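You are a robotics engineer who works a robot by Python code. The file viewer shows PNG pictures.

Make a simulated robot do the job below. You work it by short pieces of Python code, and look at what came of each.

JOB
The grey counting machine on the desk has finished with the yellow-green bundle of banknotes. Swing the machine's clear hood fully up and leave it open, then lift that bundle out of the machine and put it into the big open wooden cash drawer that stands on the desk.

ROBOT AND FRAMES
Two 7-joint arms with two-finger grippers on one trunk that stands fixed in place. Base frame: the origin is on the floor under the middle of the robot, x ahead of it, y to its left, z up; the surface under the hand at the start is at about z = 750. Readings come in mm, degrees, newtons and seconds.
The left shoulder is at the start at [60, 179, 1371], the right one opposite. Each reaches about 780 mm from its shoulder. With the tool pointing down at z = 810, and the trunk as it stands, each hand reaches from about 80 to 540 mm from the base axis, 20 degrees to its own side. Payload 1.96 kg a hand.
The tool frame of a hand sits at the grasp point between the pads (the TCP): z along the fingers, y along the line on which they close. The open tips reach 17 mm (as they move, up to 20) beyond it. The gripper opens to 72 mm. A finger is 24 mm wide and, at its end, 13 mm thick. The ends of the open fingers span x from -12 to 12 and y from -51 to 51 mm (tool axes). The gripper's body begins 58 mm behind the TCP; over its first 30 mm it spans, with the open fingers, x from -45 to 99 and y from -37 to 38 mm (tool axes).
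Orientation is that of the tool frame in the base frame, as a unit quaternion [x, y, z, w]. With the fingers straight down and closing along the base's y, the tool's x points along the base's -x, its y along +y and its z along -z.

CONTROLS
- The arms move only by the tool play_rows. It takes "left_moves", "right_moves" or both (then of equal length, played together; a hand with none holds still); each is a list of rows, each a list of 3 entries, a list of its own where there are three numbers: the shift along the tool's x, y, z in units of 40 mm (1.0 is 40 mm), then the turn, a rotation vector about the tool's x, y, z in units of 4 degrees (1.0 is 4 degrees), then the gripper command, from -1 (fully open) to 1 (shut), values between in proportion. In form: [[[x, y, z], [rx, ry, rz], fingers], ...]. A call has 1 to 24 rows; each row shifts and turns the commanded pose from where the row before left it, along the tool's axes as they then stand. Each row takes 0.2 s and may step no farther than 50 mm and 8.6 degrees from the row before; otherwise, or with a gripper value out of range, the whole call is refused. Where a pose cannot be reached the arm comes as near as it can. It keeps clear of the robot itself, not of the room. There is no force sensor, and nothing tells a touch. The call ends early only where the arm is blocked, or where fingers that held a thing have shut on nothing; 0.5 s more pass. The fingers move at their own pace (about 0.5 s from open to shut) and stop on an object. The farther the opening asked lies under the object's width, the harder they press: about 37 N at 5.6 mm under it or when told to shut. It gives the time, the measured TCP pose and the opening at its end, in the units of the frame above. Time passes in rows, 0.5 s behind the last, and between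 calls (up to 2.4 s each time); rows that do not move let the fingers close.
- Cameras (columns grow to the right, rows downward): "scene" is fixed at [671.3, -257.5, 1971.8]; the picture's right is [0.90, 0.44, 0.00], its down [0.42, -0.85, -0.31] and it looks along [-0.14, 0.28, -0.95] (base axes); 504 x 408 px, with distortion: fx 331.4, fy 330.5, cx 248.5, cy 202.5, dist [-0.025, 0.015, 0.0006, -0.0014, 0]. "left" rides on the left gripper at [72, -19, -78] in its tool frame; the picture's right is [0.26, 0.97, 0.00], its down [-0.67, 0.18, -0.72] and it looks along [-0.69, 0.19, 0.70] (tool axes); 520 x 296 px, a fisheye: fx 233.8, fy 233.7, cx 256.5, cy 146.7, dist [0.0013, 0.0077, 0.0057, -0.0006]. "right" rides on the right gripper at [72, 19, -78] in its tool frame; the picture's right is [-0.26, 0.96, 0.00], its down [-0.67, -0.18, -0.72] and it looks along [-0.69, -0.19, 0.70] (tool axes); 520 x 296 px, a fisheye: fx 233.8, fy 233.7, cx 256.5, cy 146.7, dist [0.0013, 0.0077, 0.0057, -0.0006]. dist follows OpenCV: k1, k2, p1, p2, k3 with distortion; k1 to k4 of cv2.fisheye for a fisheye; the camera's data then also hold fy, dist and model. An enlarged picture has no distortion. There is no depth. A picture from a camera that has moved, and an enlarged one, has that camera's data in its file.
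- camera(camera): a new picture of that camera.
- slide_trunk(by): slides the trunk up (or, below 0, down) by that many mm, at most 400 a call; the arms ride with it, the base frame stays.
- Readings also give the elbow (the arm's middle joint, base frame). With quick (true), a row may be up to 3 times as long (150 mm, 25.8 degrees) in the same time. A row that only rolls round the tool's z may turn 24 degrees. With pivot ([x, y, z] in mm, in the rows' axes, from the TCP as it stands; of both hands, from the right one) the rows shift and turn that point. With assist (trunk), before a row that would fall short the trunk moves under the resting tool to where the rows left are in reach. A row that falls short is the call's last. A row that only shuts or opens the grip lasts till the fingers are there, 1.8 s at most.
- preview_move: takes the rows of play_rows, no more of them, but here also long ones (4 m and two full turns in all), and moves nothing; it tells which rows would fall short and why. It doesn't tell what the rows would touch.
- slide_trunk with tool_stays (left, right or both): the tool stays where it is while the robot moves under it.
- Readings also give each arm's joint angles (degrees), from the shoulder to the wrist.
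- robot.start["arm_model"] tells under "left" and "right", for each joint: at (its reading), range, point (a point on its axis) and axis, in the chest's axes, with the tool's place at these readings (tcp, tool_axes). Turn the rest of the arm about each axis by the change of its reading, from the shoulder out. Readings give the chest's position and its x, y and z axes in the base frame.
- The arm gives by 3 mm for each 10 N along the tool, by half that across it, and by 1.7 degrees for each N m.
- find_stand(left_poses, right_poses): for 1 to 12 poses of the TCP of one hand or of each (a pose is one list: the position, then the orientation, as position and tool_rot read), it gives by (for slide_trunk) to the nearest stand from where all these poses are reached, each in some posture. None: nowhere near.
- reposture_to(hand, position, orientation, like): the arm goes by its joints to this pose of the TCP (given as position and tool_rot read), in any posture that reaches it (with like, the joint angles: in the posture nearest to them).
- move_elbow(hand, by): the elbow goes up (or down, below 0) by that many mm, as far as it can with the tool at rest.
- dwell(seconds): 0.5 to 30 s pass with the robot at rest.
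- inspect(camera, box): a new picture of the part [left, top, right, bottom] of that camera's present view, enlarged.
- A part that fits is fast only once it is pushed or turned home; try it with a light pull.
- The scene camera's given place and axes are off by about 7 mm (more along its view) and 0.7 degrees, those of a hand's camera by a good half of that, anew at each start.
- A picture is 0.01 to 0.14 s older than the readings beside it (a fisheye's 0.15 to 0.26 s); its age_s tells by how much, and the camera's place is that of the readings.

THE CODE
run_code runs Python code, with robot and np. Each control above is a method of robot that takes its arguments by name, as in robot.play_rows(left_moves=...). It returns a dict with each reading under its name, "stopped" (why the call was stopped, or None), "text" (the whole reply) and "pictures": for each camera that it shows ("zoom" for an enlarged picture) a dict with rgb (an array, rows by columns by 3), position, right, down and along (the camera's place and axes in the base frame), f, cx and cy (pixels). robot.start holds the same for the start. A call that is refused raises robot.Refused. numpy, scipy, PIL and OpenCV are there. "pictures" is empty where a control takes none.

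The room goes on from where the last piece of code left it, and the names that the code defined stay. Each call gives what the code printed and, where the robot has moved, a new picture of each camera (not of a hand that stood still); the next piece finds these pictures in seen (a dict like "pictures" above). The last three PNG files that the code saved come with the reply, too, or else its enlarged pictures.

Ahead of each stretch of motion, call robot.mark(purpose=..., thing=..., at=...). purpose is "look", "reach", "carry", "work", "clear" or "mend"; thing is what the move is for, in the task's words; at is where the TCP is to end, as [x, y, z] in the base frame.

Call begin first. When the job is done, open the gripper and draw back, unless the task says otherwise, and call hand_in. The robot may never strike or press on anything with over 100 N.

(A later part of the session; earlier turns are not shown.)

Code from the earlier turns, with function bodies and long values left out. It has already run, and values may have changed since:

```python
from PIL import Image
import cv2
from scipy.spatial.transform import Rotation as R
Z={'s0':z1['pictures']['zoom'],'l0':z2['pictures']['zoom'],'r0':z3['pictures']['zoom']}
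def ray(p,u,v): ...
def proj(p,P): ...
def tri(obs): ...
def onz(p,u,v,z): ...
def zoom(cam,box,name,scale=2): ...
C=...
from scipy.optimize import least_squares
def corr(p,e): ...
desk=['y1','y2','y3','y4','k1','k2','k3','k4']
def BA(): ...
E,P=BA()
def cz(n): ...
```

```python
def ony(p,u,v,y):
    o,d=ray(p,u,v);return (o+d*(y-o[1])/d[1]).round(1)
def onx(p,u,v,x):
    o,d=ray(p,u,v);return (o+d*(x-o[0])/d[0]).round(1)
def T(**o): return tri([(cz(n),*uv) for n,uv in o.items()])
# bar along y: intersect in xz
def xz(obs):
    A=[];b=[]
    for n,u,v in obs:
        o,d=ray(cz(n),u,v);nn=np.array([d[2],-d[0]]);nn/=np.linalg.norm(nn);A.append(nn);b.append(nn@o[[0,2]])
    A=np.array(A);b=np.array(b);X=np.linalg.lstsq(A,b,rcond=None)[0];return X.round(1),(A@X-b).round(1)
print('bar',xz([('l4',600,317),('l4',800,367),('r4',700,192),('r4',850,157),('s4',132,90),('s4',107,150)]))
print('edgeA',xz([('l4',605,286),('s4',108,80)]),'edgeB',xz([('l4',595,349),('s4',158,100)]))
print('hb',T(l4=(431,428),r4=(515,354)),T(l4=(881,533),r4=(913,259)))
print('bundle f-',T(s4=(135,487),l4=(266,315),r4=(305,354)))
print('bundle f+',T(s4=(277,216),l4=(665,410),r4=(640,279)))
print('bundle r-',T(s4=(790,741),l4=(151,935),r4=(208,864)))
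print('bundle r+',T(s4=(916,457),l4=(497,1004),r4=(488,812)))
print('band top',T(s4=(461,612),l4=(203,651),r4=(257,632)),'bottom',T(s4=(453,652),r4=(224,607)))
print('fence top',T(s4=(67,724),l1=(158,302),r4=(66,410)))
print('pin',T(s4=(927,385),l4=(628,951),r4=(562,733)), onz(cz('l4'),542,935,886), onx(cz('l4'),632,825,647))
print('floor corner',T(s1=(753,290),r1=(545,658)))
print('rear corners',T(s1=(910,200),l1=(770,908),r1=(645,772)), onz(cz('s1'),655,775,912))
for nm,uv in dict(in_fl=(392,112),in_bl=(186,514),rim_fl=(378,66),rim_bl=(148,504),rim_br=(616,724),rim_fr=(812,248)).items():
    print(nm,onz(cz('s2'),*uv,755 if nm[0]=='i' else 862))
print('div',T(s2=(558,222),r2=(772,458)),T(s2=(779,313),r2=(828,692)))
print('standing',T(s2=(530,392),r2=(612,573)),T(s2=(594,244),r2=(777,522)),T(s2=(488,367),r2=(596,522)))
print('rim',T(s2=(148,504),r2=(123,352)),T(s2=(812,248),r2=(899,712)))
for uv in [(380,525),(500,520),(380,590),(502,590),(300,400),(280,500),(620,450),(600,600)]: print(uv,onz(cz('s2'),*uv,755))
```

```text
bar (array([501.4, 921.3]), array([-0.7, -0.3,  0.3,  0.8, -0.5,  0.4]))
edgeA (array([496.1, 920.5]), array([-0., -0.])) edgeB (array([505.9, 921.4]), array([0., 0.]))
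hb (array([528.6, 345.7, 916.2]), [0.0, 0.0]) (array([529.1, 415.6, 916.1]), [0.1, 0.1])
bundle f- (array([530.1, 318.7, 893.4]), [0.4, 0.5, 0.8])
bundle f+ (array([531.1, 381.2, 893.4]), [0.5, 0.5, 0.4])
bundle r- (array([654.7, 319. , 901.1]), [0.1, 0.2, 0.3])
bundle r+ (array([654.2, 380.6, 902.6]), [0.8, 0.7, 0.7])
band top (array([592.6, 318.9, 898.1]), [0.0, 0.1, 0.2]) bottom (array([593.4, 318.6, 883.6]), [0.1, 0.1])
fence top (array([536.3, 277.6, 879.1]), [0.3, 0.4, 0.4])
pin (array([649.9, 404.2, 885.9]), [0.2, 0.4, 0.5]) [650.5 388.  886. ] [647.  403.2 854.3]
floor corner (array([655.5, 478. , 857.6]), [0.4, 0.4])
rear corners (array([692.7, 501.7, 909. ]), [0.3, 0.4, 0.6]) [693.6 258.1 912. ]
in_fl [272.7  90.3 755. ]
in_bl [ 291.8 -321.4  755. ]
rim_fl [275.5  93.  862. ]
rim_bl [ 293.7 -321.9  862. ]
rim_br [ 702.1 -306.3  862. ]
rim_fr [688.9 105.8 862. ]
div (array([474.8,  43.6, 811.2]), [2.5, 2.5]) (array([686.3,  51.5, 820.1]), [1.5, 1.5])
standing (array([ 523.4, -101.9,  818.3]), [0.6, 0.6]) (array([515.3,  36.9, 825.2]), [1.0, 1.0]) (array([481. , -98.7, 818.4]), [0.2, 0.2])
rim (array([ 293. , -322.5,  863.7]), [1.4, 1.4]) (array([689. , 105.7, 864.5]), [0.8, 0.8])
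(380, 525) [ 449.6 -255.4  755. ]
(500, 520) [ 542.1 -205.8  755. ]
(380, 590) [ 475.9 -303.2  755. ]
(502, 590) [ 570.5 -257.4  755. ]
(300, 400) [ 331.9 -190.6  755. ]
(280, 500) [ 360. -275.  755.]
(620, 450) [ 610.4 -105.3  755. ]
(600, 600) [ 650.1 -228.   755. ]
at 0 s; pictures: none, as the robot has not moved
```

```python
AM=robot.start['arm_model']
def fk(q,hand='left',zc=1371.7,pts=False):
    m=AM[hand];Rm=np.eye(3);t=np.zeros(3);ps=[]
    for i in range(7):
        a=np.array(m['axis'][i]);p=np.array(m['point'][i]);ps.append(Rm@p+t)
        Ri=R.from_rotvec(a/np.linalg.norm(a)*np.radians(q[i]-m['at'][i])).as_matrix()
        t=t+Rm@(p-Ri@p);Rm=Rm@Ri
    c=np.array([1.2,2.0,zc])
    out=(Rm@np.array(m['tcp'])+t+c,Rm@np.array(m['tool_axes']).T)
    return out+(np.array(ps)+c,) if pts else out
def ik(p,Rt,q0,zc,hand='left'):
    rg=np.array(AM[hand]['range']);q0=np.clip(q0,rg[:,0]+1.01,rg[:,1]-1.01)
    def f(q):
        a,b=fk(q,hand,zc);return np.r_[a-p,np.degrees(R.from_matrix(b@Rt.T).as_rotvec())*3,(q-q0)*0.01]
    s=least_squares(f,q0,bounds=(rg[:,0]+1,rg[:,1]-1),max_nfev=60)
    return s.x,np.linalg.norm(s.fun[:6])
def Rhood(phi,s=-1,yaw=0):
    f=np.radians(phi);z=np.array([np.cos(f),0,-np.sin(f)]);x=np.array([0,s,0.]);return R.from_euler('z',yaw,degrees=True).as_matrix()@np.stack([x,np.cross(z,x),z],1)
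def Rb(a,yaw=0):
    a=np.radians(a);z=np.array([np.sin(a),0,-np.cos(a)]);y=np.array([0,1.,0]);return R.from_euler('z',yaw,degrees=True).as_matrix()@np.stack([np.cross(y,z),y,z],1)
H=np.array([669.2,380.5,916.4]);BAR=np.array([501.4,380.5,921.0])
def hood(Pt,th): return H+R.from_euler('y',th,degrees=True).apply(np.array(Pt,float)-H)
q0=np.array(AM['left']['at'])
for zc in [1200,1150,1100,1050]:
    print('zc',zc);q=q0
    for nm,p,Rt in [('h0',hood(BAR,0),Rhood(35)),('h60',hood(BAR,60),Rhood(40)),('h90',hood(BAR,90),Rhood(45)),('h110',hood(BAR,110),Rhood(42)),('b',np.array([590,350,903.]),Rb(29)),('pl',np.array([600,-95,775.]),Rb(25,-75)),('pl2',np.array([610,-95,775.]),Rb(30,-65))]:
        if nm[0]=='h':p=p-8*Rt[:,2]
        q,e=ik(p,Rt,q,zc);print(nm,q.round(0),round(e,1))
zoom('scene',[0,0,260,260],'s5')
zoom('scene',[185,0,265,70],'s6')
zoom('scene',[120,70,210,155],'s7')
```

```text
zc 1200
h0 [ 31.  55.  -5. 112. 138.  47. -75.] 0.0
h60 [ 21.  37.  -8. 100. 101.  25. -27.] 0.0
h90 [  6.  53. -28.  70.  73.  33.  19.] 0.0
h110 [  9.  68. -30.  47.  71.  35.  31.] 0.0
b [ 27.  63.   8.  81.  25.  11. -49.] 0.0
pl [-18. 109.  23.  14.   2.  42. -68.] 18.8
pl2 [-17. 110.  25.  14.   4.  36. -63.] 13.8
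zc 1150
h0 [ 28.  45.  -8. 117. 133.  44. -69.] 0.0
h60 [ 12.  32. -20.  99.  90.  29. -11.] 0.0
h90 [  3.  50. -34.  69.  70.  39.  27.] 0.0
h110 [  7.  64. -35.  45.  69.  40.  37.] 0.0
b [ 24.  54.   3.  85.  30.  16. -50.] 0.0
pl [-19. 103.  11.  14.  14.  50. -67.] 4.0
pl2 [-17.  99.  12.  24.  17.  39. -64.] 0.0
zc 1100
h0 [ 26.  35. -10. 120. 127.  40. -61.] 0.0
h60 [  5.  28. -29.  97.  79.  33.   3.] 0.0
h90 [  2.  47. -38.  64.  65.  44.  34.] 0.0
h110 [  8.  62. -38.  40.  65.  46.  45.] 0.0
b [ 19.  47.  -3.  87.  33.  22. -49.] 0.0
pl [-19.  87.   5.  35.  22.  46. -70.] 0.0
pl2 [-18.  84.   7.  43.  26.  36. -67.] 0.0
zc 1050
h0 [ 29.  26.  -7. 122. 118.  35. -52.] 0.0
h60 [  4.  24. -30.  93.  66.  35.  16.] 0.0
h90 [  4.  45. -37.  58.  57.  49.  42.] 0.0
h110 [ 12.  63. -36.  27.  57.  53.  54.] 0.0
b [ 18.  41.  -4.  87.  28.  27. -43.] 0.0
pl [-17.  77.   9.  45.  17.  46. -68.] 0.0
pl2 [-16.  75.  10.  51.  21.  36. -64.] 0.0
at 0 s; pictures: s5.png, s6.png, s7.png
```

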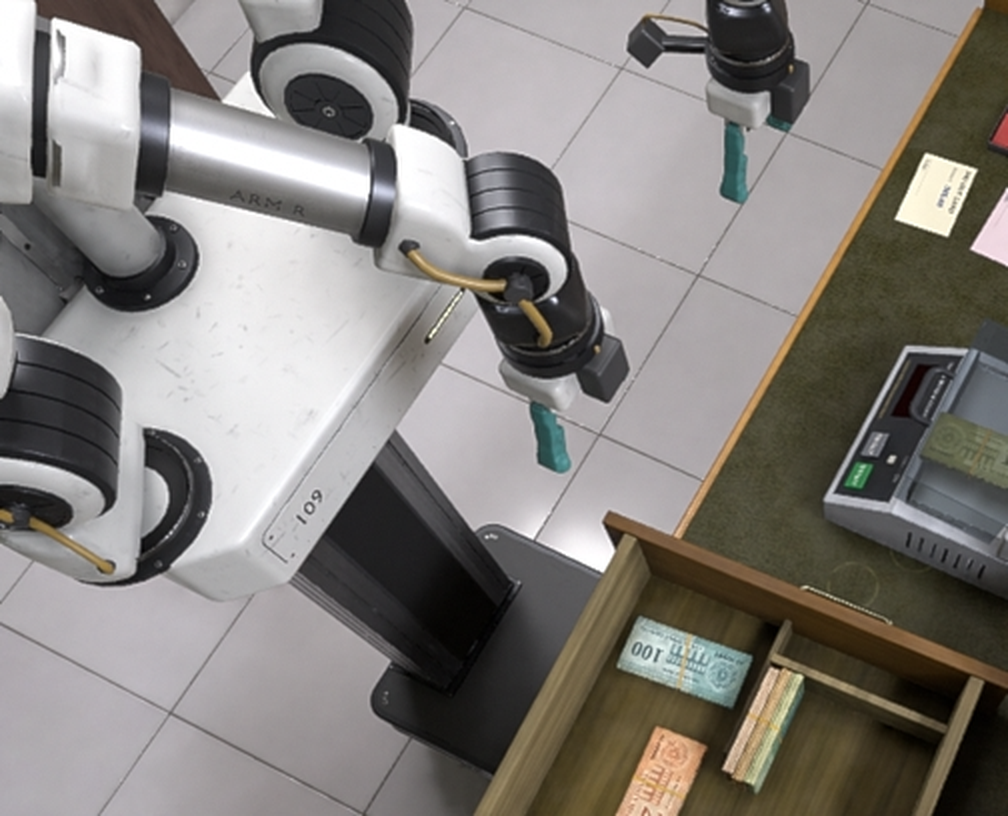

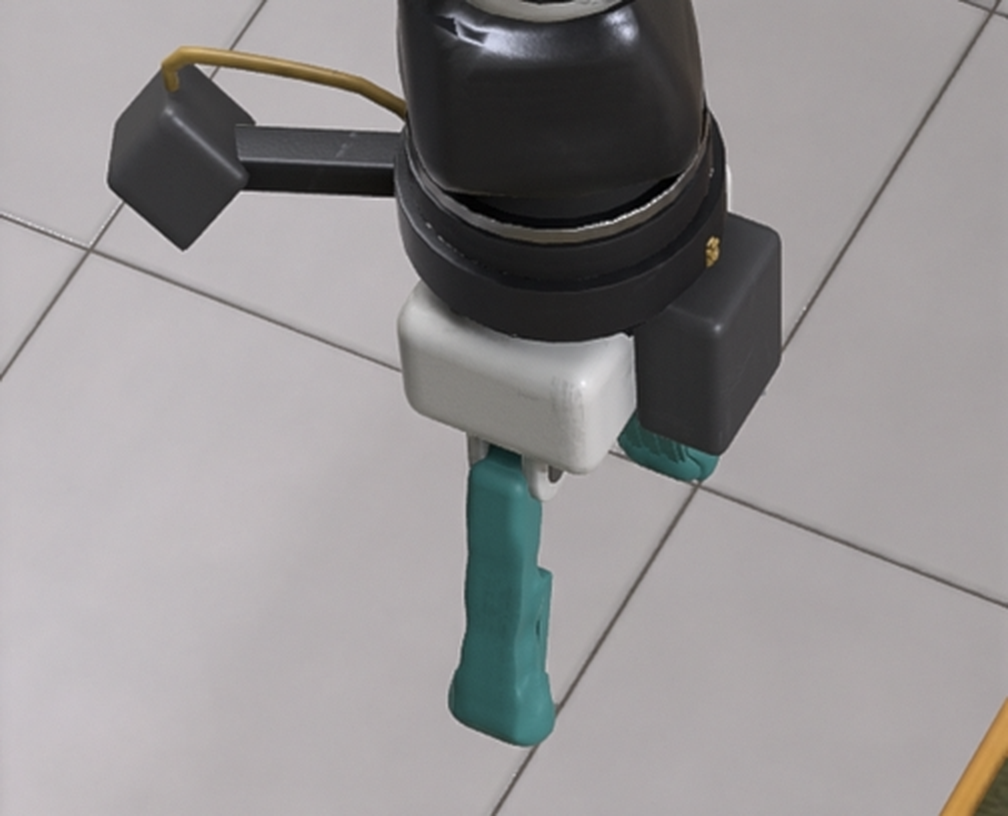

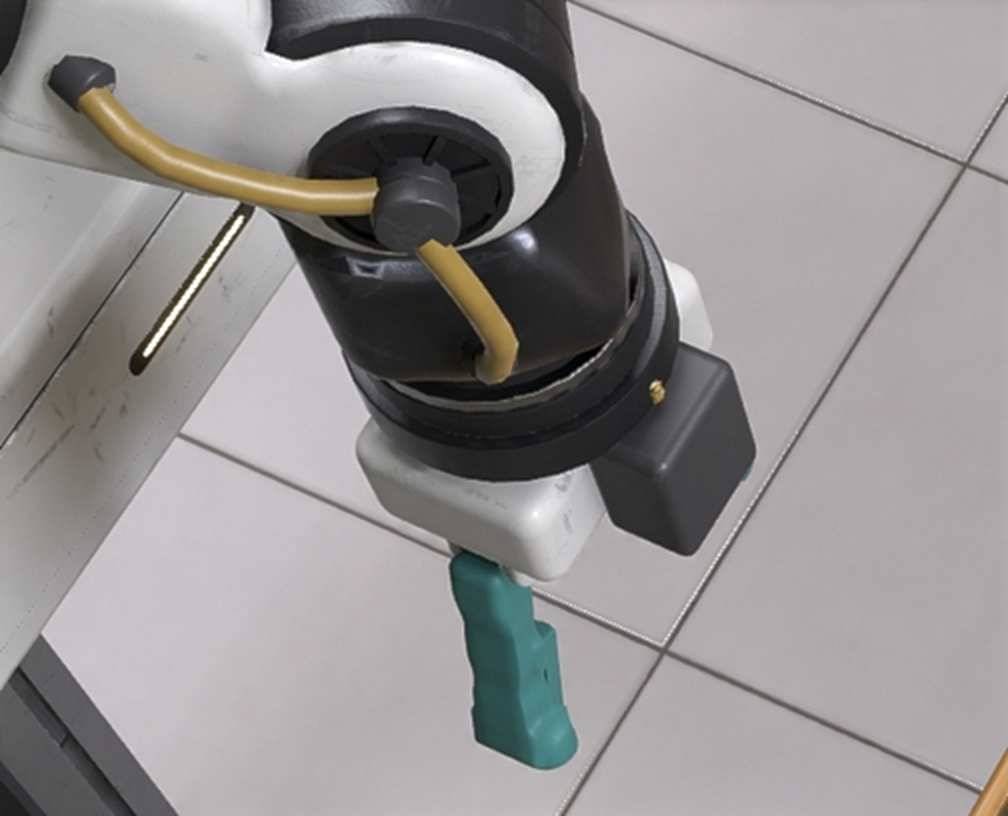

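```python
print('arm ring',ony(cz('s5'),212,490,-179+30),onx(cz('s5'),135,505,60))
for z in (1240,1200,1160,1120): print(z,onz(cz('s5'),255,535,z),onz(cz('s5'),290,581,z),onz(cz('s5'),478,310,z))
sc=corr(robot.start['pictures']['scene'],E['s']);lc=corr(robot.start['pictures']['left'],E['l']);rc=corr(robot.start['pictures']['right'],E['r'])
Z['sF']=robot.start['pictures']['scene'];Z['lF']=robot.start['pictures']['left'];Z['rF']=robot.start['pictures']['right']
print('counter edge',xz([('sF',376,188),('rF',260,207)]),'wall foot',onz(rc,260,173,750))
def pose(p,Rt): return list(map(float,p))+list(map(float,R.from_matrix(Rt).as_quat()))
def hp(th,phi,d=6): 
    Rt=Rhood(phi);return hood(BAR,th)-d*Rt[:,2],Rt
ps=[pose(*hp(0,30)),pose(*hp(50,42)),pose(*hp(90,48)),pose(*hp(110,44)),pose([590,350,903],Rb(29)),pose([605,-95,775],Rb(25,-70))]
print(robot.find_stand(left_poses=ps)['text'])
print(robot.find_stand(left_poses=ps[:5])['text'])
zoom('left',[120,65,370,245],'l5')
zoom('right',[140,60,410,255],'r5')
```

```text
arm ring [ 165.6 -149.  1330.5] [  60.  -172.  1254.7]
1240 [ 145.7 -150.8 1240. ] [ 191.7 -170.4 1240. ] [ 192.9   96.1 1240. ]
1200 [ 116.7 -145.1 1200. ] [ 165.1 -165.8 1200. ] [ 166.4  115.6 1200. ]
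1160 [  87.6 -139.3 1160. ] [ 138.6 -161.2 1160. ] [ 140.   135.1 1160. ]
1120 [  58.5 -133.6 1120. ] [ 112.1 -156.5 1120. ] [ 113.5  154.5 1120. ]
counter edge (array([ 855.4, 1028.9]), array([0., 0.])) wall foot [1046.7 -149.2  750. ]
by: None
by: None
at 0 s; pictures: scene, l5.png, r5.png
```

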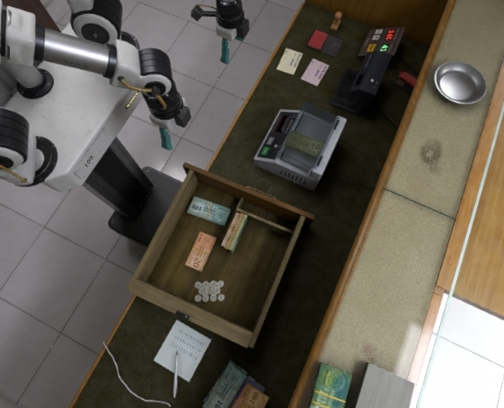

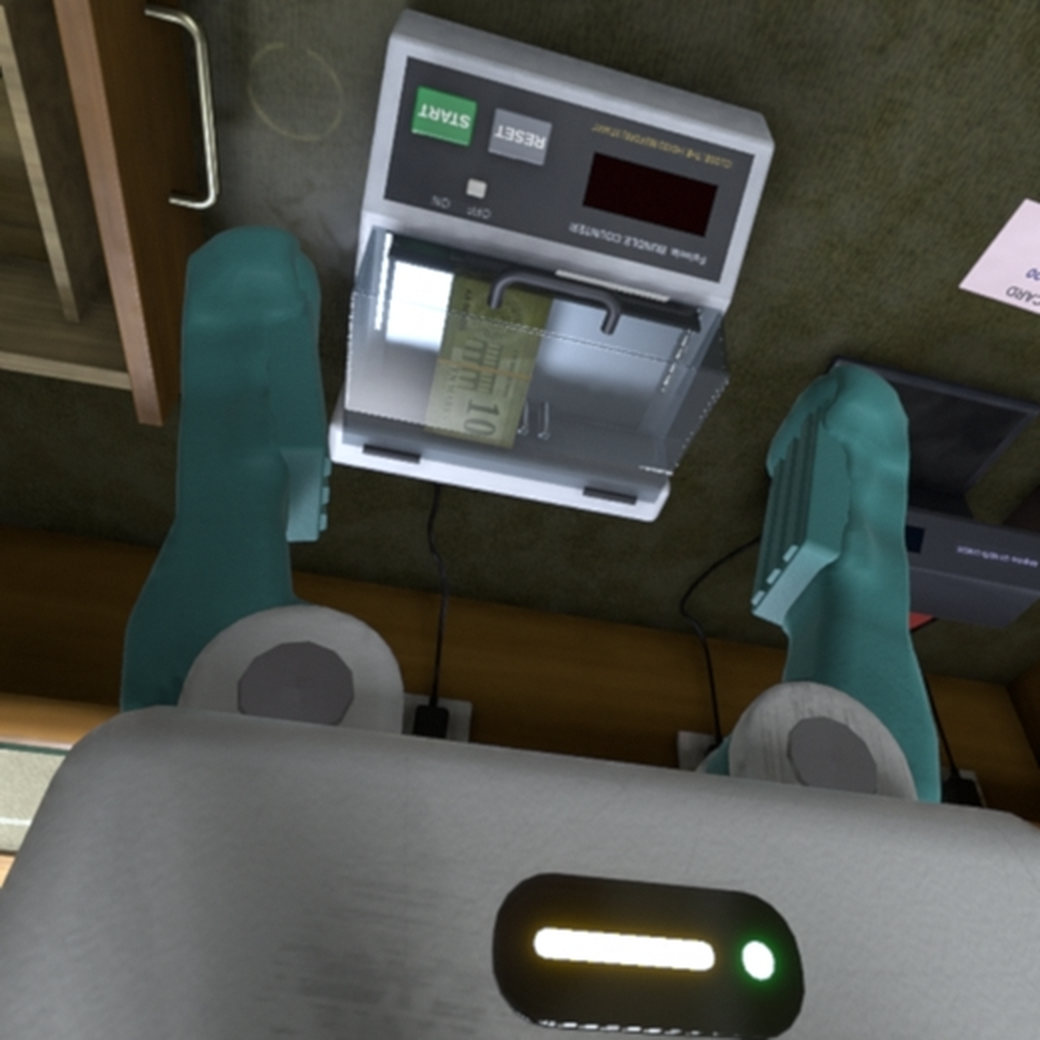

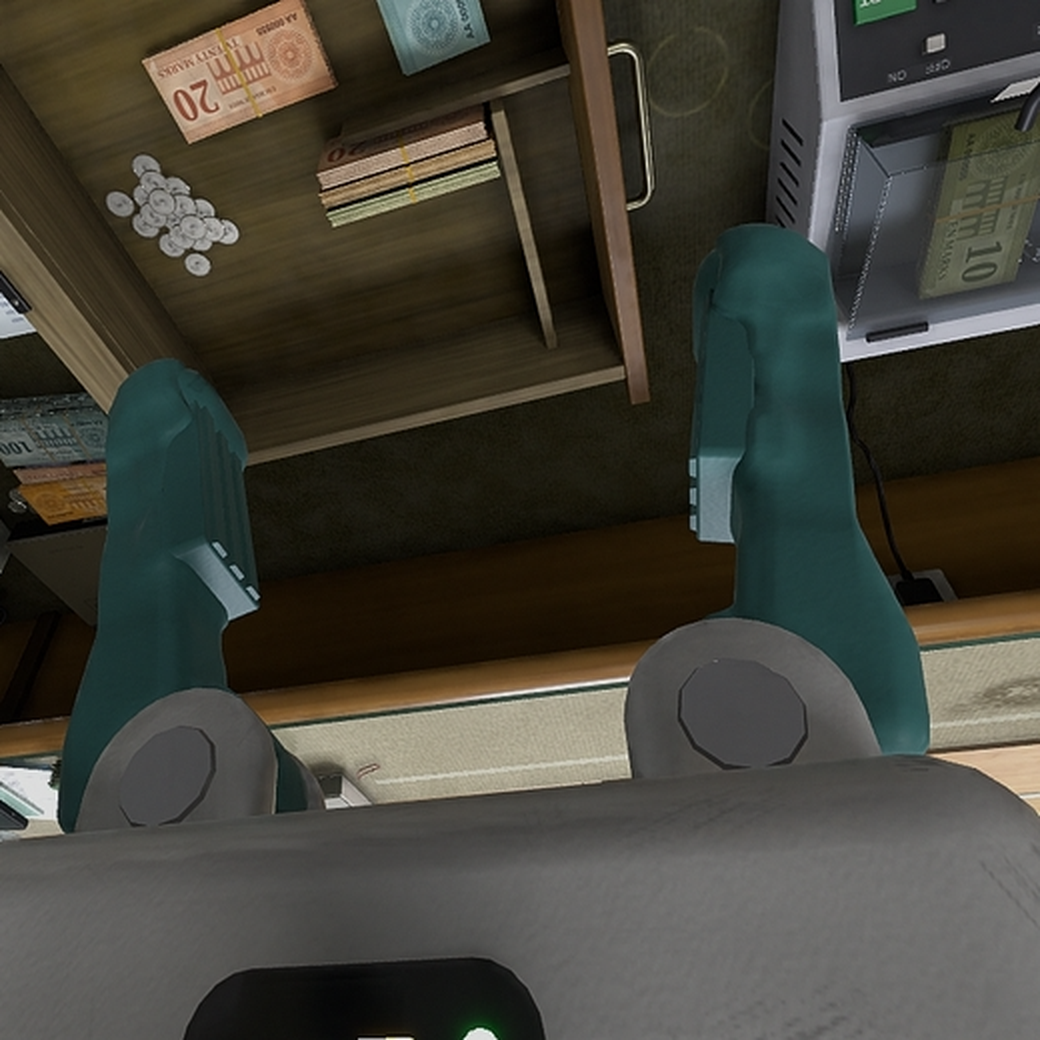

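```python
for i,p in enumerate(ps): print(i,np.round(p,2),robot.find_stand(left_poses=[p])['text'])
for th,phi in [(90,40),(100,44),(100,38),(105,40),(110,40),(110,35),(110,30)]:
    print(th,phi,robot.find_stand(left_poses=[pose(*hp(th,phi))])['text'])
def totool(p,pos,quat):
    Rm=R.from_quat(quat).as_matrix();q=dict(p)
    q['position']=Rm.T@(np.array(p['position'])-pos)
    for k in ('right','down','along'): q[k]=Rm.T@p[k]
    return q
S=robot.start
lt=totool(Z['l5'],S['left_position'],S['left_tool_rot']);rt=totool(Z['r5'],S['right_position'],S['right_tool_rot'])
print(lt['position'],rt['position'])
print('pivot-',tri([(lt,296,688),(rt,168,776)]),'pivot+',tri([(lt,832,757),(rt,742,715)]))
for x in (10,12,14): print(x,onx(lt,296,688,x),onx(lt,832,757,x),onx(rt,168,776,x),onx(rt,742,715,x))
print('pad near',[onx(lt,*uv,8) for uv in [(800,546),(818,412),(835,560),(325,459),(297,262)]])
print('pad near r',[onx(rt,*uv,8) for uv in [(215,541),(188,405),(697,457),(714,262)]])
print('outer',[onx(lt,*uv,0) for uv in [(850,366),(905,420),(910,640),(940,760),(250,229),(188,275),(176,520),(124,670)]])
```

```text
0 [ 4.962e+02  3.805e+02  9.240e+02  6.100e-01 -6.100e-01  3.500e-01
 -3.500e-01] by: -100.0
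1 [ 5.60410e+02  3.80500e+02  1.05191e+03  6.50000e-01 -6.50000e-01
  2.90000e-01 -2.90000e-01] by: 0.0
2 [ 6.69790e+02  3.80500e+02  1.08866e+03  6.60000e-01 -6.60000e-01
  2.50000e-01 -2.50000e-01] by: -100.0
3 [ 7.26600e+02  3.80500e+02  1.07668e+03  6.50000e-01 -6.50000e-01
  2.80000e-01 -2.80000e-01] by: None
4 [5.90e+02 3.50e+02 9.03e+02 0.00e+00 9.70e-01 0.00e+00 2.50e-01] by: -300.0
5 [ 6.05e+02 -9.50e+01  7.75e+02  5.60e-01  8.00e-01 -1.20e-01  1.80e-01] by: -400.0
90 40 by: -100.0
100 44 by: -100.0
100 38 by: -100.0
105 40 by: -100.0
110 40 by: None
110 35 by: -200.0
110 30 by: -200.0
[ 72.09419402 -18.8999117  -77.99410572] [ 71.45465725  19.4        -77.25724534]
pivot- (array([  8.9, -25.4, -46.4]), [2.3, 2.3]) pivot+ (array([ -5.4,  31.2, -39.5]), [3.4, 3.4])
10 [ 10.  -25.7 -44.3] [ 10.   21.4 -44.2] [ 10.  -23.5 -49.4] [ 10.   29.2 -50. ]
12 [ 12.  -25.4 -45.4] [ 12.   20.1 -45.2] [ 12.  -22.1 -50.3] [ 12.   28.9 -50.8]
14 [ 14.  -25.2 -46.5] [ 14.   18.8 -46.3] [ 14.  -20.7 -51.2] [ 14.   28.6 -51.7]
pad near [array([  8. ,  24.7, -17.1]), array([ 8. , 32.8,  9. ]), array([  8. ,  28.9, -18.3]), array([  8. , -29.1, -17.1]), array([  8. , -40. ,  16.8])]
pad near r [array([  8. , -26.6, -18.3]), array([  8. , -38.2,  12.2]), array([  8. ,  33.3, -19. ]), array([ 8. , 45. , 18.3])]
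outer [array([ 0. , 48.6, 34.7]), array([ 0. , 55.5, 22.8]), array([  0. ,  42.4, -21.8]), array([  0. ,  41.2, -37.4]), array([  0. , -50.8,  34.4]), array([  0. , -55. ,  19.9]), array([  0. , -42.8, -21.9]), array([  0. , -41.5, -39.4])]
at 0 s; pictures: scene
```

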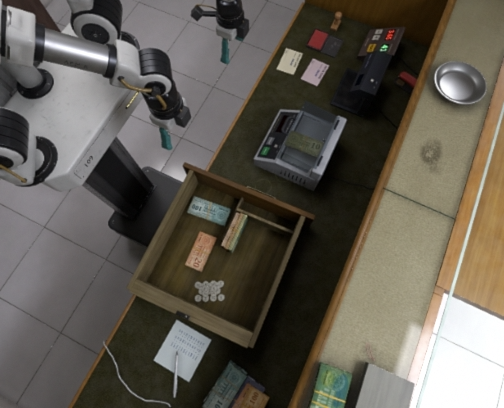

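```python
C.update({'bf-':dict(s4=(135,487),l4=(266,315),r4=(305,354)),'bf+':dict(s4=(277,216),l4=(665,410),r4=(640,279)),'br-':dict(s4=(790,741),l4=(151,935),r4=(208,864)),'br+':dict(s4=(916,457),l4=(497,1004),r4=(488,812)),'bt-':dict(s4=(461,612),l4=(203,651),r4=(257,632)),'ros':dict(s4=(320,387),l4=(443,481),r4=(459,419))})
for k in ['b_r-','b_r+','b_f-','band-']: C.pop(k,None)
FG=[[(1,-1,(296,688)),(1,1,(832,757)),(2,-1,(168,776)),(2,1,(742,715))],
    [(1,1,(797,547)),(1,-1,(329,460)),(2,-1,(220,542)),(2,1,(691,458))]]
from scipy.sparse import lil_matrix
def BA():
    keys=list(C)
    X0=np.array([tri([(cz(n),*uv) for n,uv in C[k].items()])[0] for k in keys])
    ci={'s':0,'l':1,'r':2};used={n for k in C for n in C[k]}
    def res(x):
        Ee=x[:18].reshape(3,6);F=x[19:25].reshape(2,3);X=x[25:].reshape(-1,3);r=[]
        c={n:corr(Z[n],Ee[ci[n[0]]]) for n in used}
        for k,Pt in zip(keys,X):
            for n,uv in C[k].items(): r+=list((proj(c[n],Pt)[0]-uv)/SIG.get(n,2.0))
            if k in desk: r.append((Pt[2]-x[18])/0.3)
        tc={1:corr(lt,Ee[1]),2:corr(rt,Ee[2])}
        for f,ob in zip(F,FG):
            for i,s,uv in ob: r+=list((proj(tc[i],f*[1,s,1])[0]-uv)/6)
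        r.append((x[18]-750.5)/3)
        r+=list(Ee[0]/[4,4,9,.45,.45,.45])+list(Ee[1]/[2.3,2.3,5,.25,.25,.25])+list(Ee[2]/[2.3,2.3,5,.25,.25,.25])
        return np.array(r)
    s=least_squares(res,np.r_[E['s'],E['l'],E['r'],750,12,23,-48,7,27,-18,X0.ravel()],loss='soft_l1',x_scale='jac',max_nfev=40)
    print('cost',s.cost,len(s.fun),'desk',s.x[18],np.abs(s.fun).max(),'fingers',s.x[19:25].round(1))
    Ee=s.x[:18].reshape(3,6);print(Ee.round(2))
    return dict(zip('slr',Ee)),dict(zip(keys,s.x[25:].reshape(-1,3)))
SIG={'s4':4,'l4':4,'r4':4}
E,P=BA()
for k in ['h1o','h1i','h2i','h2o','hb1','hb2','bf-','bf+','br-','br+','hood_tf+','hood_tf-','hood_bf-']: print(k,P[k].round(1))
print('bar',xz([('l4',600,317),('l4',800,367),('r4',700,192),('r4',850,157),('s4',132,90),('s4',107,150)]))
```

```text
cost 21.00344133451636 307 desk 749.9518836710887 1.8053809708983342 fingers [  4.9  26.1 -44.2   1.7  29.7 -12.8]
[[-1.160e+00 -1.050e+00  1.625e+01  8.000e-02 -1.200e-01  6.100e-01]
 [ 6.100e-01  1.320e+00 -3.920e+00  1.000e-02  7.000e-02  0.000e+00]
 [-1.390e+00  9.000e-02  8.640e+00 -2.200e-01 -1.100e-01 -8.000e-02]]
h1o [668.8 278.5 915.9]
h1i [668.3 318.6 916.8]
h2i [669.5 437.7 916.1]
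h2o [668.8 478.4 917.5]
hb1 [528.5 343.7 916.9]
hb2 [528.8 413.7 916.4]
bf- [530.1 317.4 894. ]
bf+ [531.2 379.7 893.6]
br- [654.3 317.5 901.6]
br+ [653.8 379.  902.7]
hood_tf+ [531.  492.9 931.6]
hood_tf- [531.  264.4 931.4]
hood_bf- [523.4 264.2 871.1]
bar (array([501.5, 921.5]), array([-0.6, -0.2,  0.2,  0.7, -0.5,  0.4]))
at 0 s; pictures: none, as the robot has not moved
```

```python
from scipy.spatial.transform import Slerp
H=np.array([668.9,378.7,916.5]);BAR=np.array([501.5,378.7,921.4])
ST=dict(robot.start)
def upd(r):
    ST.update({k:v for k,v in r.items() if k!='pictures'});return r
def cur(h='left'): return np.array(ST[h+'_position'],float),R.from_quat(ST[h+'_tool_rot']).as_matrix()
def g(w): return float(np.clip(1-2*w/72,-1,1))
def rows(path,start):
    p,Rm=start;out=[]
    for q,Rq,w in path:
        out.append([(Rm.T@(q-p)/40).tolist(),(np.degrees(R.from_matrix(Rm.T@Rq).as_rotvec())/4).tolist(),g(w)]);p,Rm=q,Rq
    return out
def ease(n,a=0.25):
    t=(np.arange(n)+.5)/n;v=np.minimum(1,np.minimum(t/a,(1-t)/a)*.8+.2);return np.cumsum(v)/v.sum()
def bez(pts,t):
    pts=[np.array(p,float) for p in pts]
    while len(pts)>1: pts=[a*(1-t)+b*t for a,b in zip(pts,pts[1:])]
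    return pts[0]
def sl(A,B,t): return Slerp([0,1],R.from_matrix([A,B]))(min(max(t,0),1)).as_matrix()
def chk(rs): print(len(rs),'max mm',round(max(np.linalg.norm(r[0])*40 for r in rs),1),'max deg',round(max(np.linalg.norm(r[1])*4 for r in rs),1))
pre,Rpre=hp(0,32,50)
robot.mark(purpose='reach',thing="handle of the machine's clear hood",at=pre.round().tolist())
r=upd(robot.slide_trunk(by=-210));print(r['text'])
p0,R0=cur();pr0,Rr0=cur('right')
ts=ease(17)
LP=[(bez([p0,pre-50*Rpre[:,2],pre],t),sl(R0,Rpre,t),72+(28-72)*t) for t in ts]
RP=[(bez([pr0,np.array([370,-240,pr0[2]-5])],t),Rr0,72) for t in ts]
lr,rr=rows(LP,cur()),rows(RP,cur('right'));chk(lr);chk(rr)
print(robot.preview_move(left_moves=lr,right_moves=rr)['text'])
```

```text
t: 3.2
left_position: [324.0, 339.4, 1039.8]
left_tool_rot: [-0.001, 1.0, 0.0, -0.001]
left_grip_width: 72.0
left_joint angles: [30.4, 6.2, -0.7, 129.0, 0.1, 44.9, -31.2]
left_elbow: [114.7, 211.7, 1427.1]
right_position: [338.7, 31.9, 1085.7]
right_tool_rot: [0.0, 1.0, 0.0, -0.001]
right_grip_width: 72.3
right_joint angles: [-35.5, 7.8, 1.5, 117.0, -0.3, 55.1, 37.2]
right_elbow: [115.4, -135.3, 1424.3]
trunk travel left (down, up): [-706.0, 284.0]
chest position: [0.4, 1.5, 1161.4]
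chest axes: [[1.0, 0.0, -0.001], [0.0, 1.0, -0.0009], [0.001, 0.0009, 1.0]]
17 max mm 15.4 max deg 7.6
17 max mm 20.1 max deg 0.0
every row is in reach
at 3 s; pictures: scene, right, left
```

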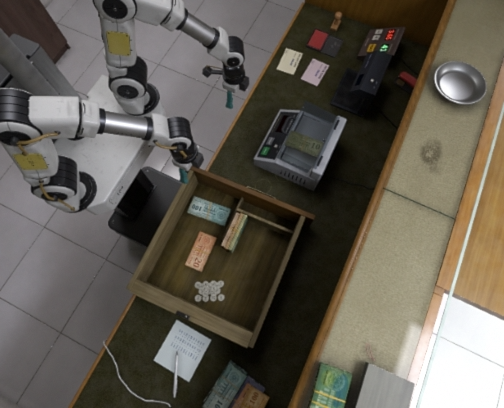

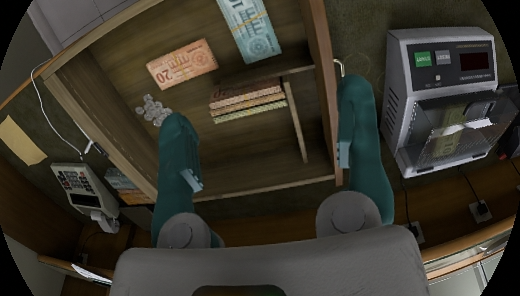

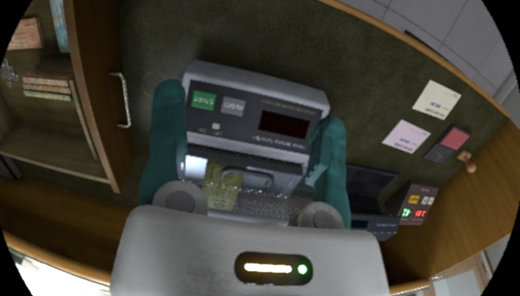

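```python
def overlay(n,pts,out=None):
    im=Z[n]['rgb'].copy()
    for uv in proj(cz(n),pts): cv2.drawMarker(im,(int(round(uv[0])),int(round(uv[1]))),(255,0,0),cv2.MARKER_CROSS,9,1)
    Image.fromarray(im).save((out or n)+'.png')
zoom('left',[178,70,325,215],'l6');zoom('right',[380,30,515,180],'r6')
kp=[P[k] for k in ['h1o','h1i','h2i','h2o','hb1','hb2','bf-','bf+','br-','br+','hood_tf+','hood_tf-','hood_bf-','d1','d2','d3','d4','p1','p2','p3']]+[BAR]
overlay('l6',kp);overlay('r6',kp)
zoom('right',[130,0,345,210],'r7')
```

```text
at 3 s; pictures: l6.png, r6.png, r7.png
```

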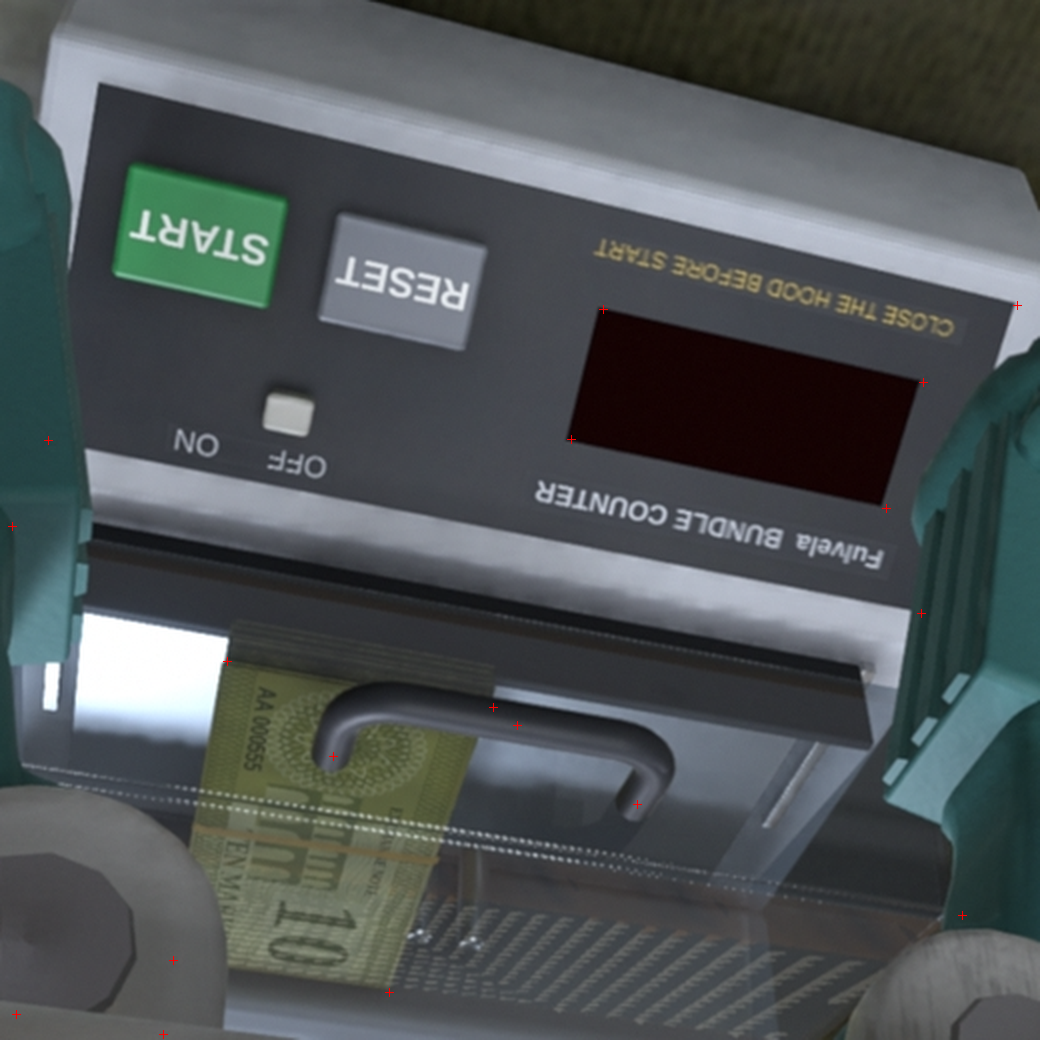

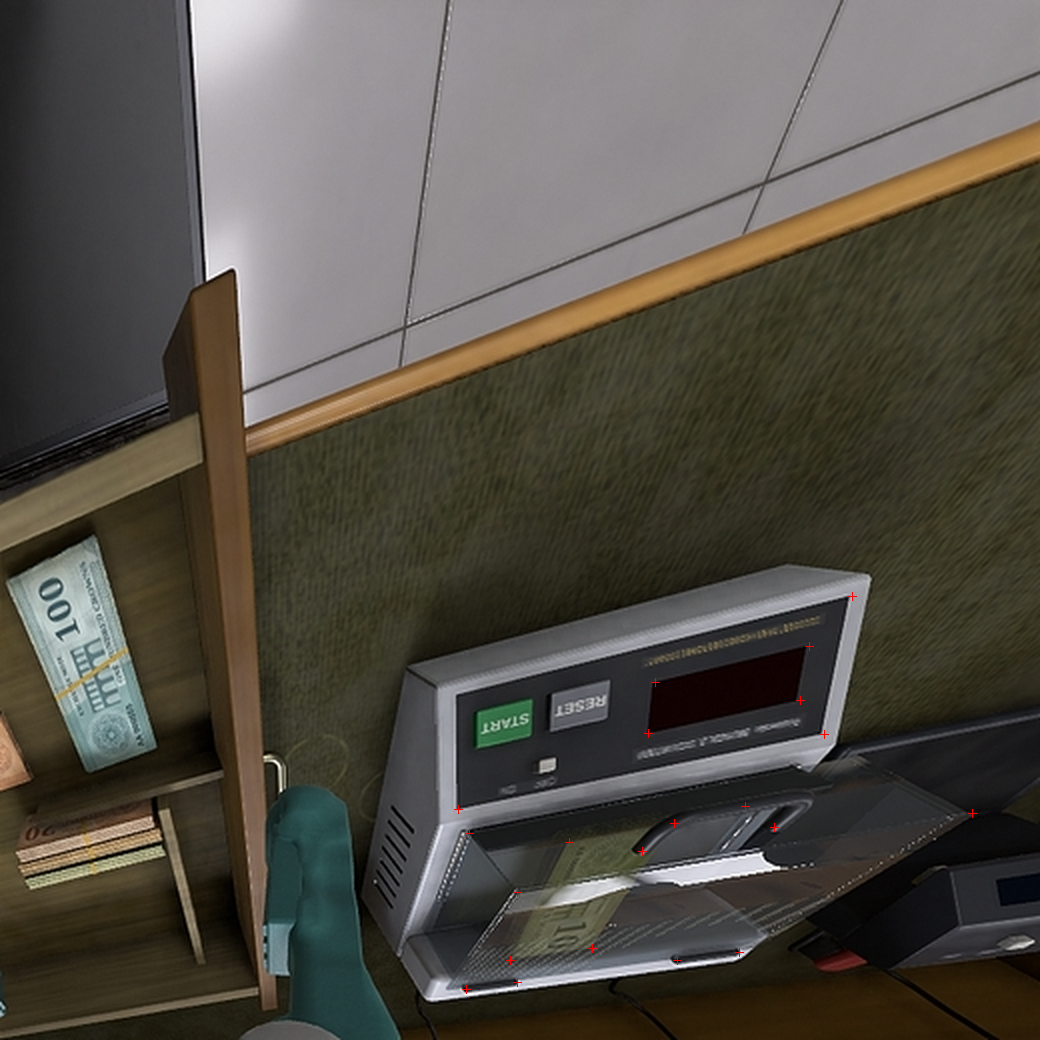

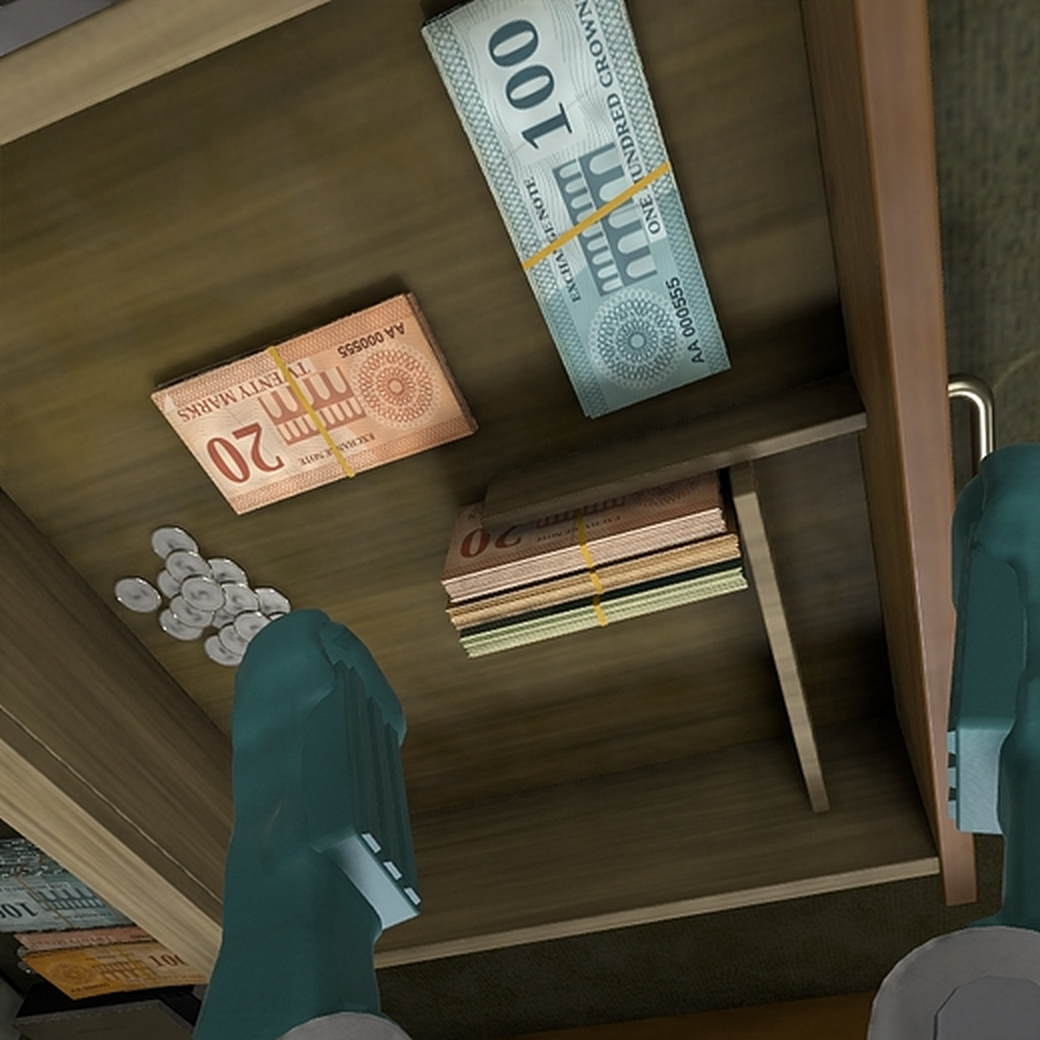

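```python
r=upd(robot.play_rows(left_moves=lr,right_moves=rr));print(r['text']);print(pre)
zoom('left',[150,20,370,230],'l8');overlay('l8',kp)
zoom('scene',[215,80,355,195],'s8')
```

```text
t: 7.8
left_position: [460.2, 377.7, 947.6]
left_tool_rot: [-0.616, 0.621, -0.343, 0.343]
left_grip_width: 28.0
left_joint angles: [59.8, 42.9, 20.2, 125.5, 133.5, 39.2, -90.0]
left_elbow: [174.1, 352.8, 1336.7]
right_position: [369.6, -241.6, 1080.4]
right_tool_rot: [0.0, 1.0, 0.0, -0.001]
right_grip_width: 72.3
right_joint angles: [-8.9, 2.3, -20.9, 125.0, 1.0, 52.8, -12.5]
right_elbow: [104.0, -185.1, 1431.4]
left joints allow a turn about the tool's z of: [100.0, -320.0]
right joints allow a turn about the tool's z of: [180.0, -160.0]
trunk travel left (down, up): [-706.0, 284.0]
chest position: [0.6, 1.1, 1161.3]
chest axes: [[1.0, 0.0, -0.0012], [0.0, 1.0, -0.0006], [0.0012, 0.0006, 1.0]]
[459.09759519 378.7        947.89596321]
at 8 s; pictures: scene, right, left, l8.png, s8.png
```

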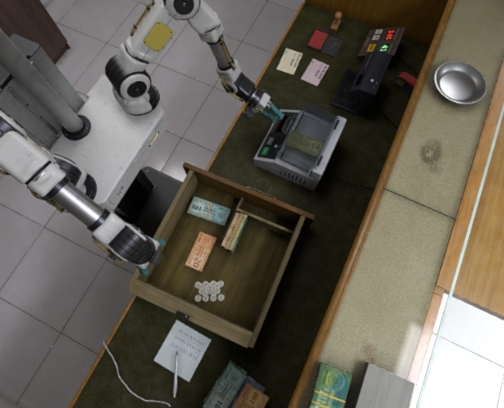

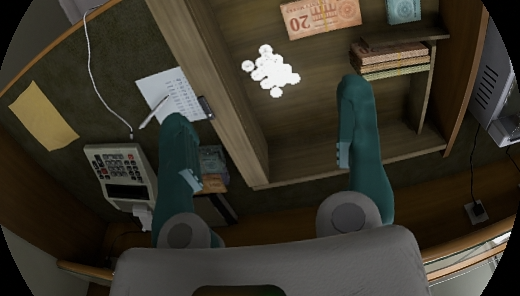

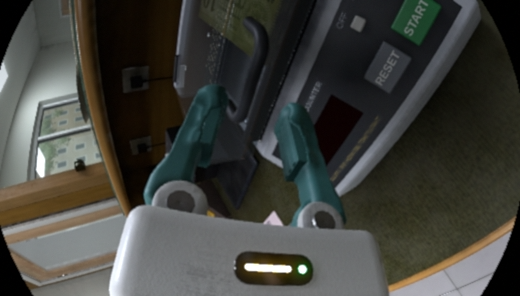

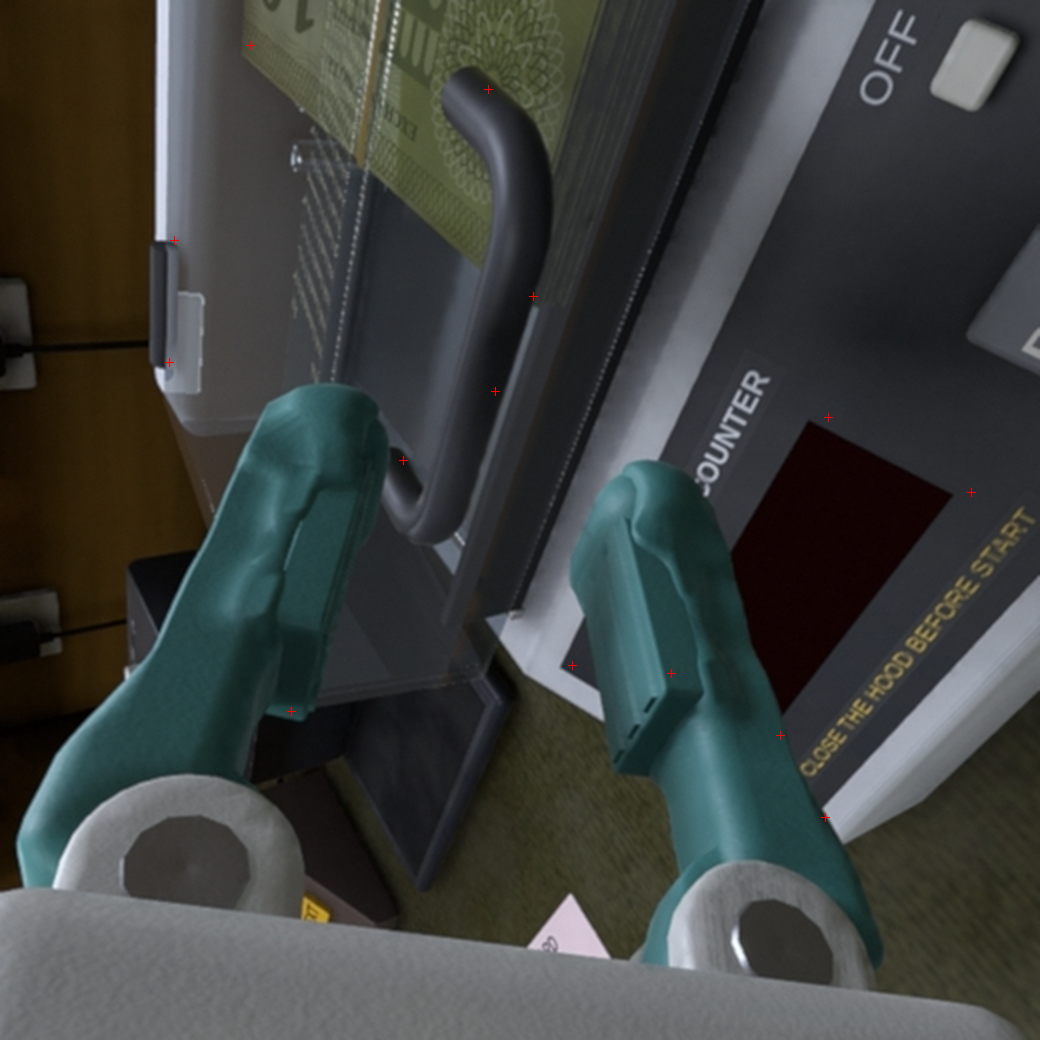

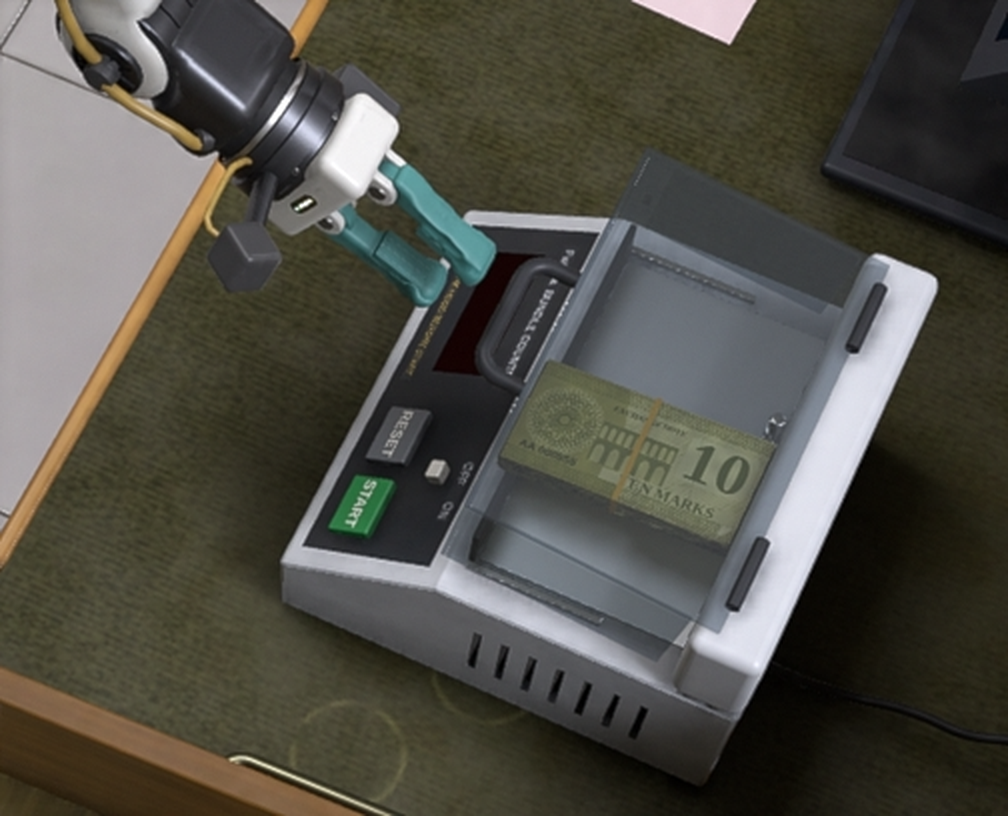

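```python
for k,o in {'h2i':dict(l8=(161,243)),'h2o':dict(l8=(157,365)),'hb1':dict(l8=(467,91),l6=(330,757)),'hb2':dict(l6=(632,806)),'d2':dict(l8=(808,421),l6=(600,307),r6=(652,682)),'d1':dict(l8=(953,494),l6=(920,380),r6=(807,646)),'d3':dict(l6=(567,438)),'d4':dict(l6=(882,507)),'p1':dict(l6=(1015,303),r6=(849,597)),'p2':dict(r6=(455,810)),'p3':dict(l8=(560,666),r6=(821,735)),'br+':dict(l8=(241,53),l6=(386,989)),'bf-':dict(l6=(224,660)),'sw':dict(l6=(288,414),l8=(972,66))}.items(): C[k].update(o)
C['c2']['r7']=(590,417);C['c3']['r7']=(730,368);C['o2']['r7']=(239,514);C['o1']['r7']=(151,394);C['o3']['r7']=(473,432)
GRP={n:n[0]+'A' for n in Z};GRP.update(l6='lB',r6='rB',r7='rB',l8='lC')
def BA():
    keys=list(C)
    X0=np.array([P[k] if k in P else tri([(cz(n),*uv) for n,uv in C[k].items()])[0] for k in keys])
    ci={'s':0,'l':1,'r':2};used=sorted({n for k in C for n in C[k]})
    gs=sorted({GRP[n] for n in used if n[0]!='s'});ng=len(gs)
    ob={n:([i for i,k in enumerate(keys) if n in C[k]],np.array([C[k][n] for k in keys if n in C[k]],float)) for n in used}
    def res(x):
        Ee=x[:18].reshape(3,6);F=x[19:25].reshape(2,3);G=x[25:25+6*ng].reshape(-1,6);X=x[25+6*ng:].reshape(-1,3);r=[]
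        for n in used:
            e=Ee[ci[n[0]]]+(G[gs.index(GRP[n])] if n[0]!='s' else 0)
            r+=list(((proj(corr(Z[n],e),X[ob[n][0]])-ob[n][1])/SIG.get(n,2.0)).ravel())
        for k in desk: r.append((X[keys.index(k),2]-x[18])/0.3)
        tc={1:corr(lt,Ee[1]),2:corr(rt,Ee[2])}
        for f,o in zip(F,FG):
            for i,s,uv in o: r+=list((proj(tc[i],f*[1,s,1])[0]-uv)/6)
        r.append((x[18]-750.5)/3)
        r+=list((G/[.5,.5,.5,.1,.1,.1]).ravel())
        r+=list(Ee[0]/[5,5,10,.5,.5,.5])+list(Ee[1]/[3,3,6,.35,.35,.35])+list(Ee[2]/[3,3,6,.35,.35,.35])
        return np.array(r)
    s=least_squares(res,np.r_[E['s'],E['l'],E['r'],750,12,23,-48,7,27,-18,np.zeros(6*ng),X0.ravel()],loss='soft_l1',x_scale='jac',max_nfev=60)
    print('cost',s.cost,len(s.fun),'desk',s.x[18],np.abs(s.fun).max(),'fingers',s.x[19:25].round(1))
    Ee=s.x[:18].reshape(3,6);print(Ee.round(2));print(gs,s.x[25:25+6*ng].reshape(-1,6).round(2))
    return dict(zip('slr',Ee)),dict(zip(keys,s.x[25+6*ng:].reshape(-1,3)))
np.set_printoptions(suppress=True)
E,P=BA()
for k in ['h1o','h1i','h2i','h2o','hb1','hb2','bf-','bf+','br-','br+','hood_tf+','hood_tf-','hood_bf-']: print(k,P[k].round(1))
print('bar',xz([('l4',600,317),('l4',800,367),('r4',700,192),('r4',850,157),('s4',132,90),('s4',107,150),('l6',490,712),('l8',476,392),('l8',503,290)]))
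overlay('s8',[cur()[0]+cur()[1]@np.array(v) for v in [(0,0,0),(12,14,20),(12,-14,20),(-12,-14,20),(-12,-27,20),(12,23,-48),(12,-23,-48),(72,-19,-78)]])
```

```text
cost 341.33054576293245 393 desk 750.3742221064699 118.36134733888673 fingers [  5.8  25.9 -47.6   2.7  29.4 -16.6]
[[-2.71 -2.21 10.68  0.03  0.02  0.38]
 [ 0.52  3.35 -6.58  0.    0.3  -0.06]
 [-1.87  2.04  6.29 -0.31  0.06 -0.17]]
['lA', 'lB', 'lC', 'rA', 'rB'] [[-0.01  0.12 -0.16 -0.02 -0.05 -0.06]
 [ 0.18 -0.02  0.24 -0.01  0.06 -0.03]
 [-0.01  0.05 -0.28  0.03  0.03  0.1 ]
 [-0.19  0.14  0.05 -0.03 -0.   -0.02]
 [ 0.15 -0.16  0.15  0.02  0.01  0.01]]
h1o [669.8 279.9 918.4]
h1i [669.2 320.2 919.4]
h2i [669.8 439.5 919.3]
h2o [668.9 480.5 920.7]
hb1 [528.9 344.7 919.5]
hb2 [528.5 414.6 919.9]
bf- [530.6 318.4 896.3]
bf+ [531.5 381.  895.9]
br- [655.2 319.1 904. ]
br+ [654.5 381.  904.6]
hood_tf+ [530.8 494.5 934.1]
hood_tf- [531.6 265.3 933.8]
hood_bf- [524.1 265.1 873.3]
bar (array([501.6, 923.4]), array([-0.7, -0.3,  0.3,  0.7, -0.5,  0.4, -1.2,  0.5,  0.7]))
at 8 s; pictures: s8.png
```

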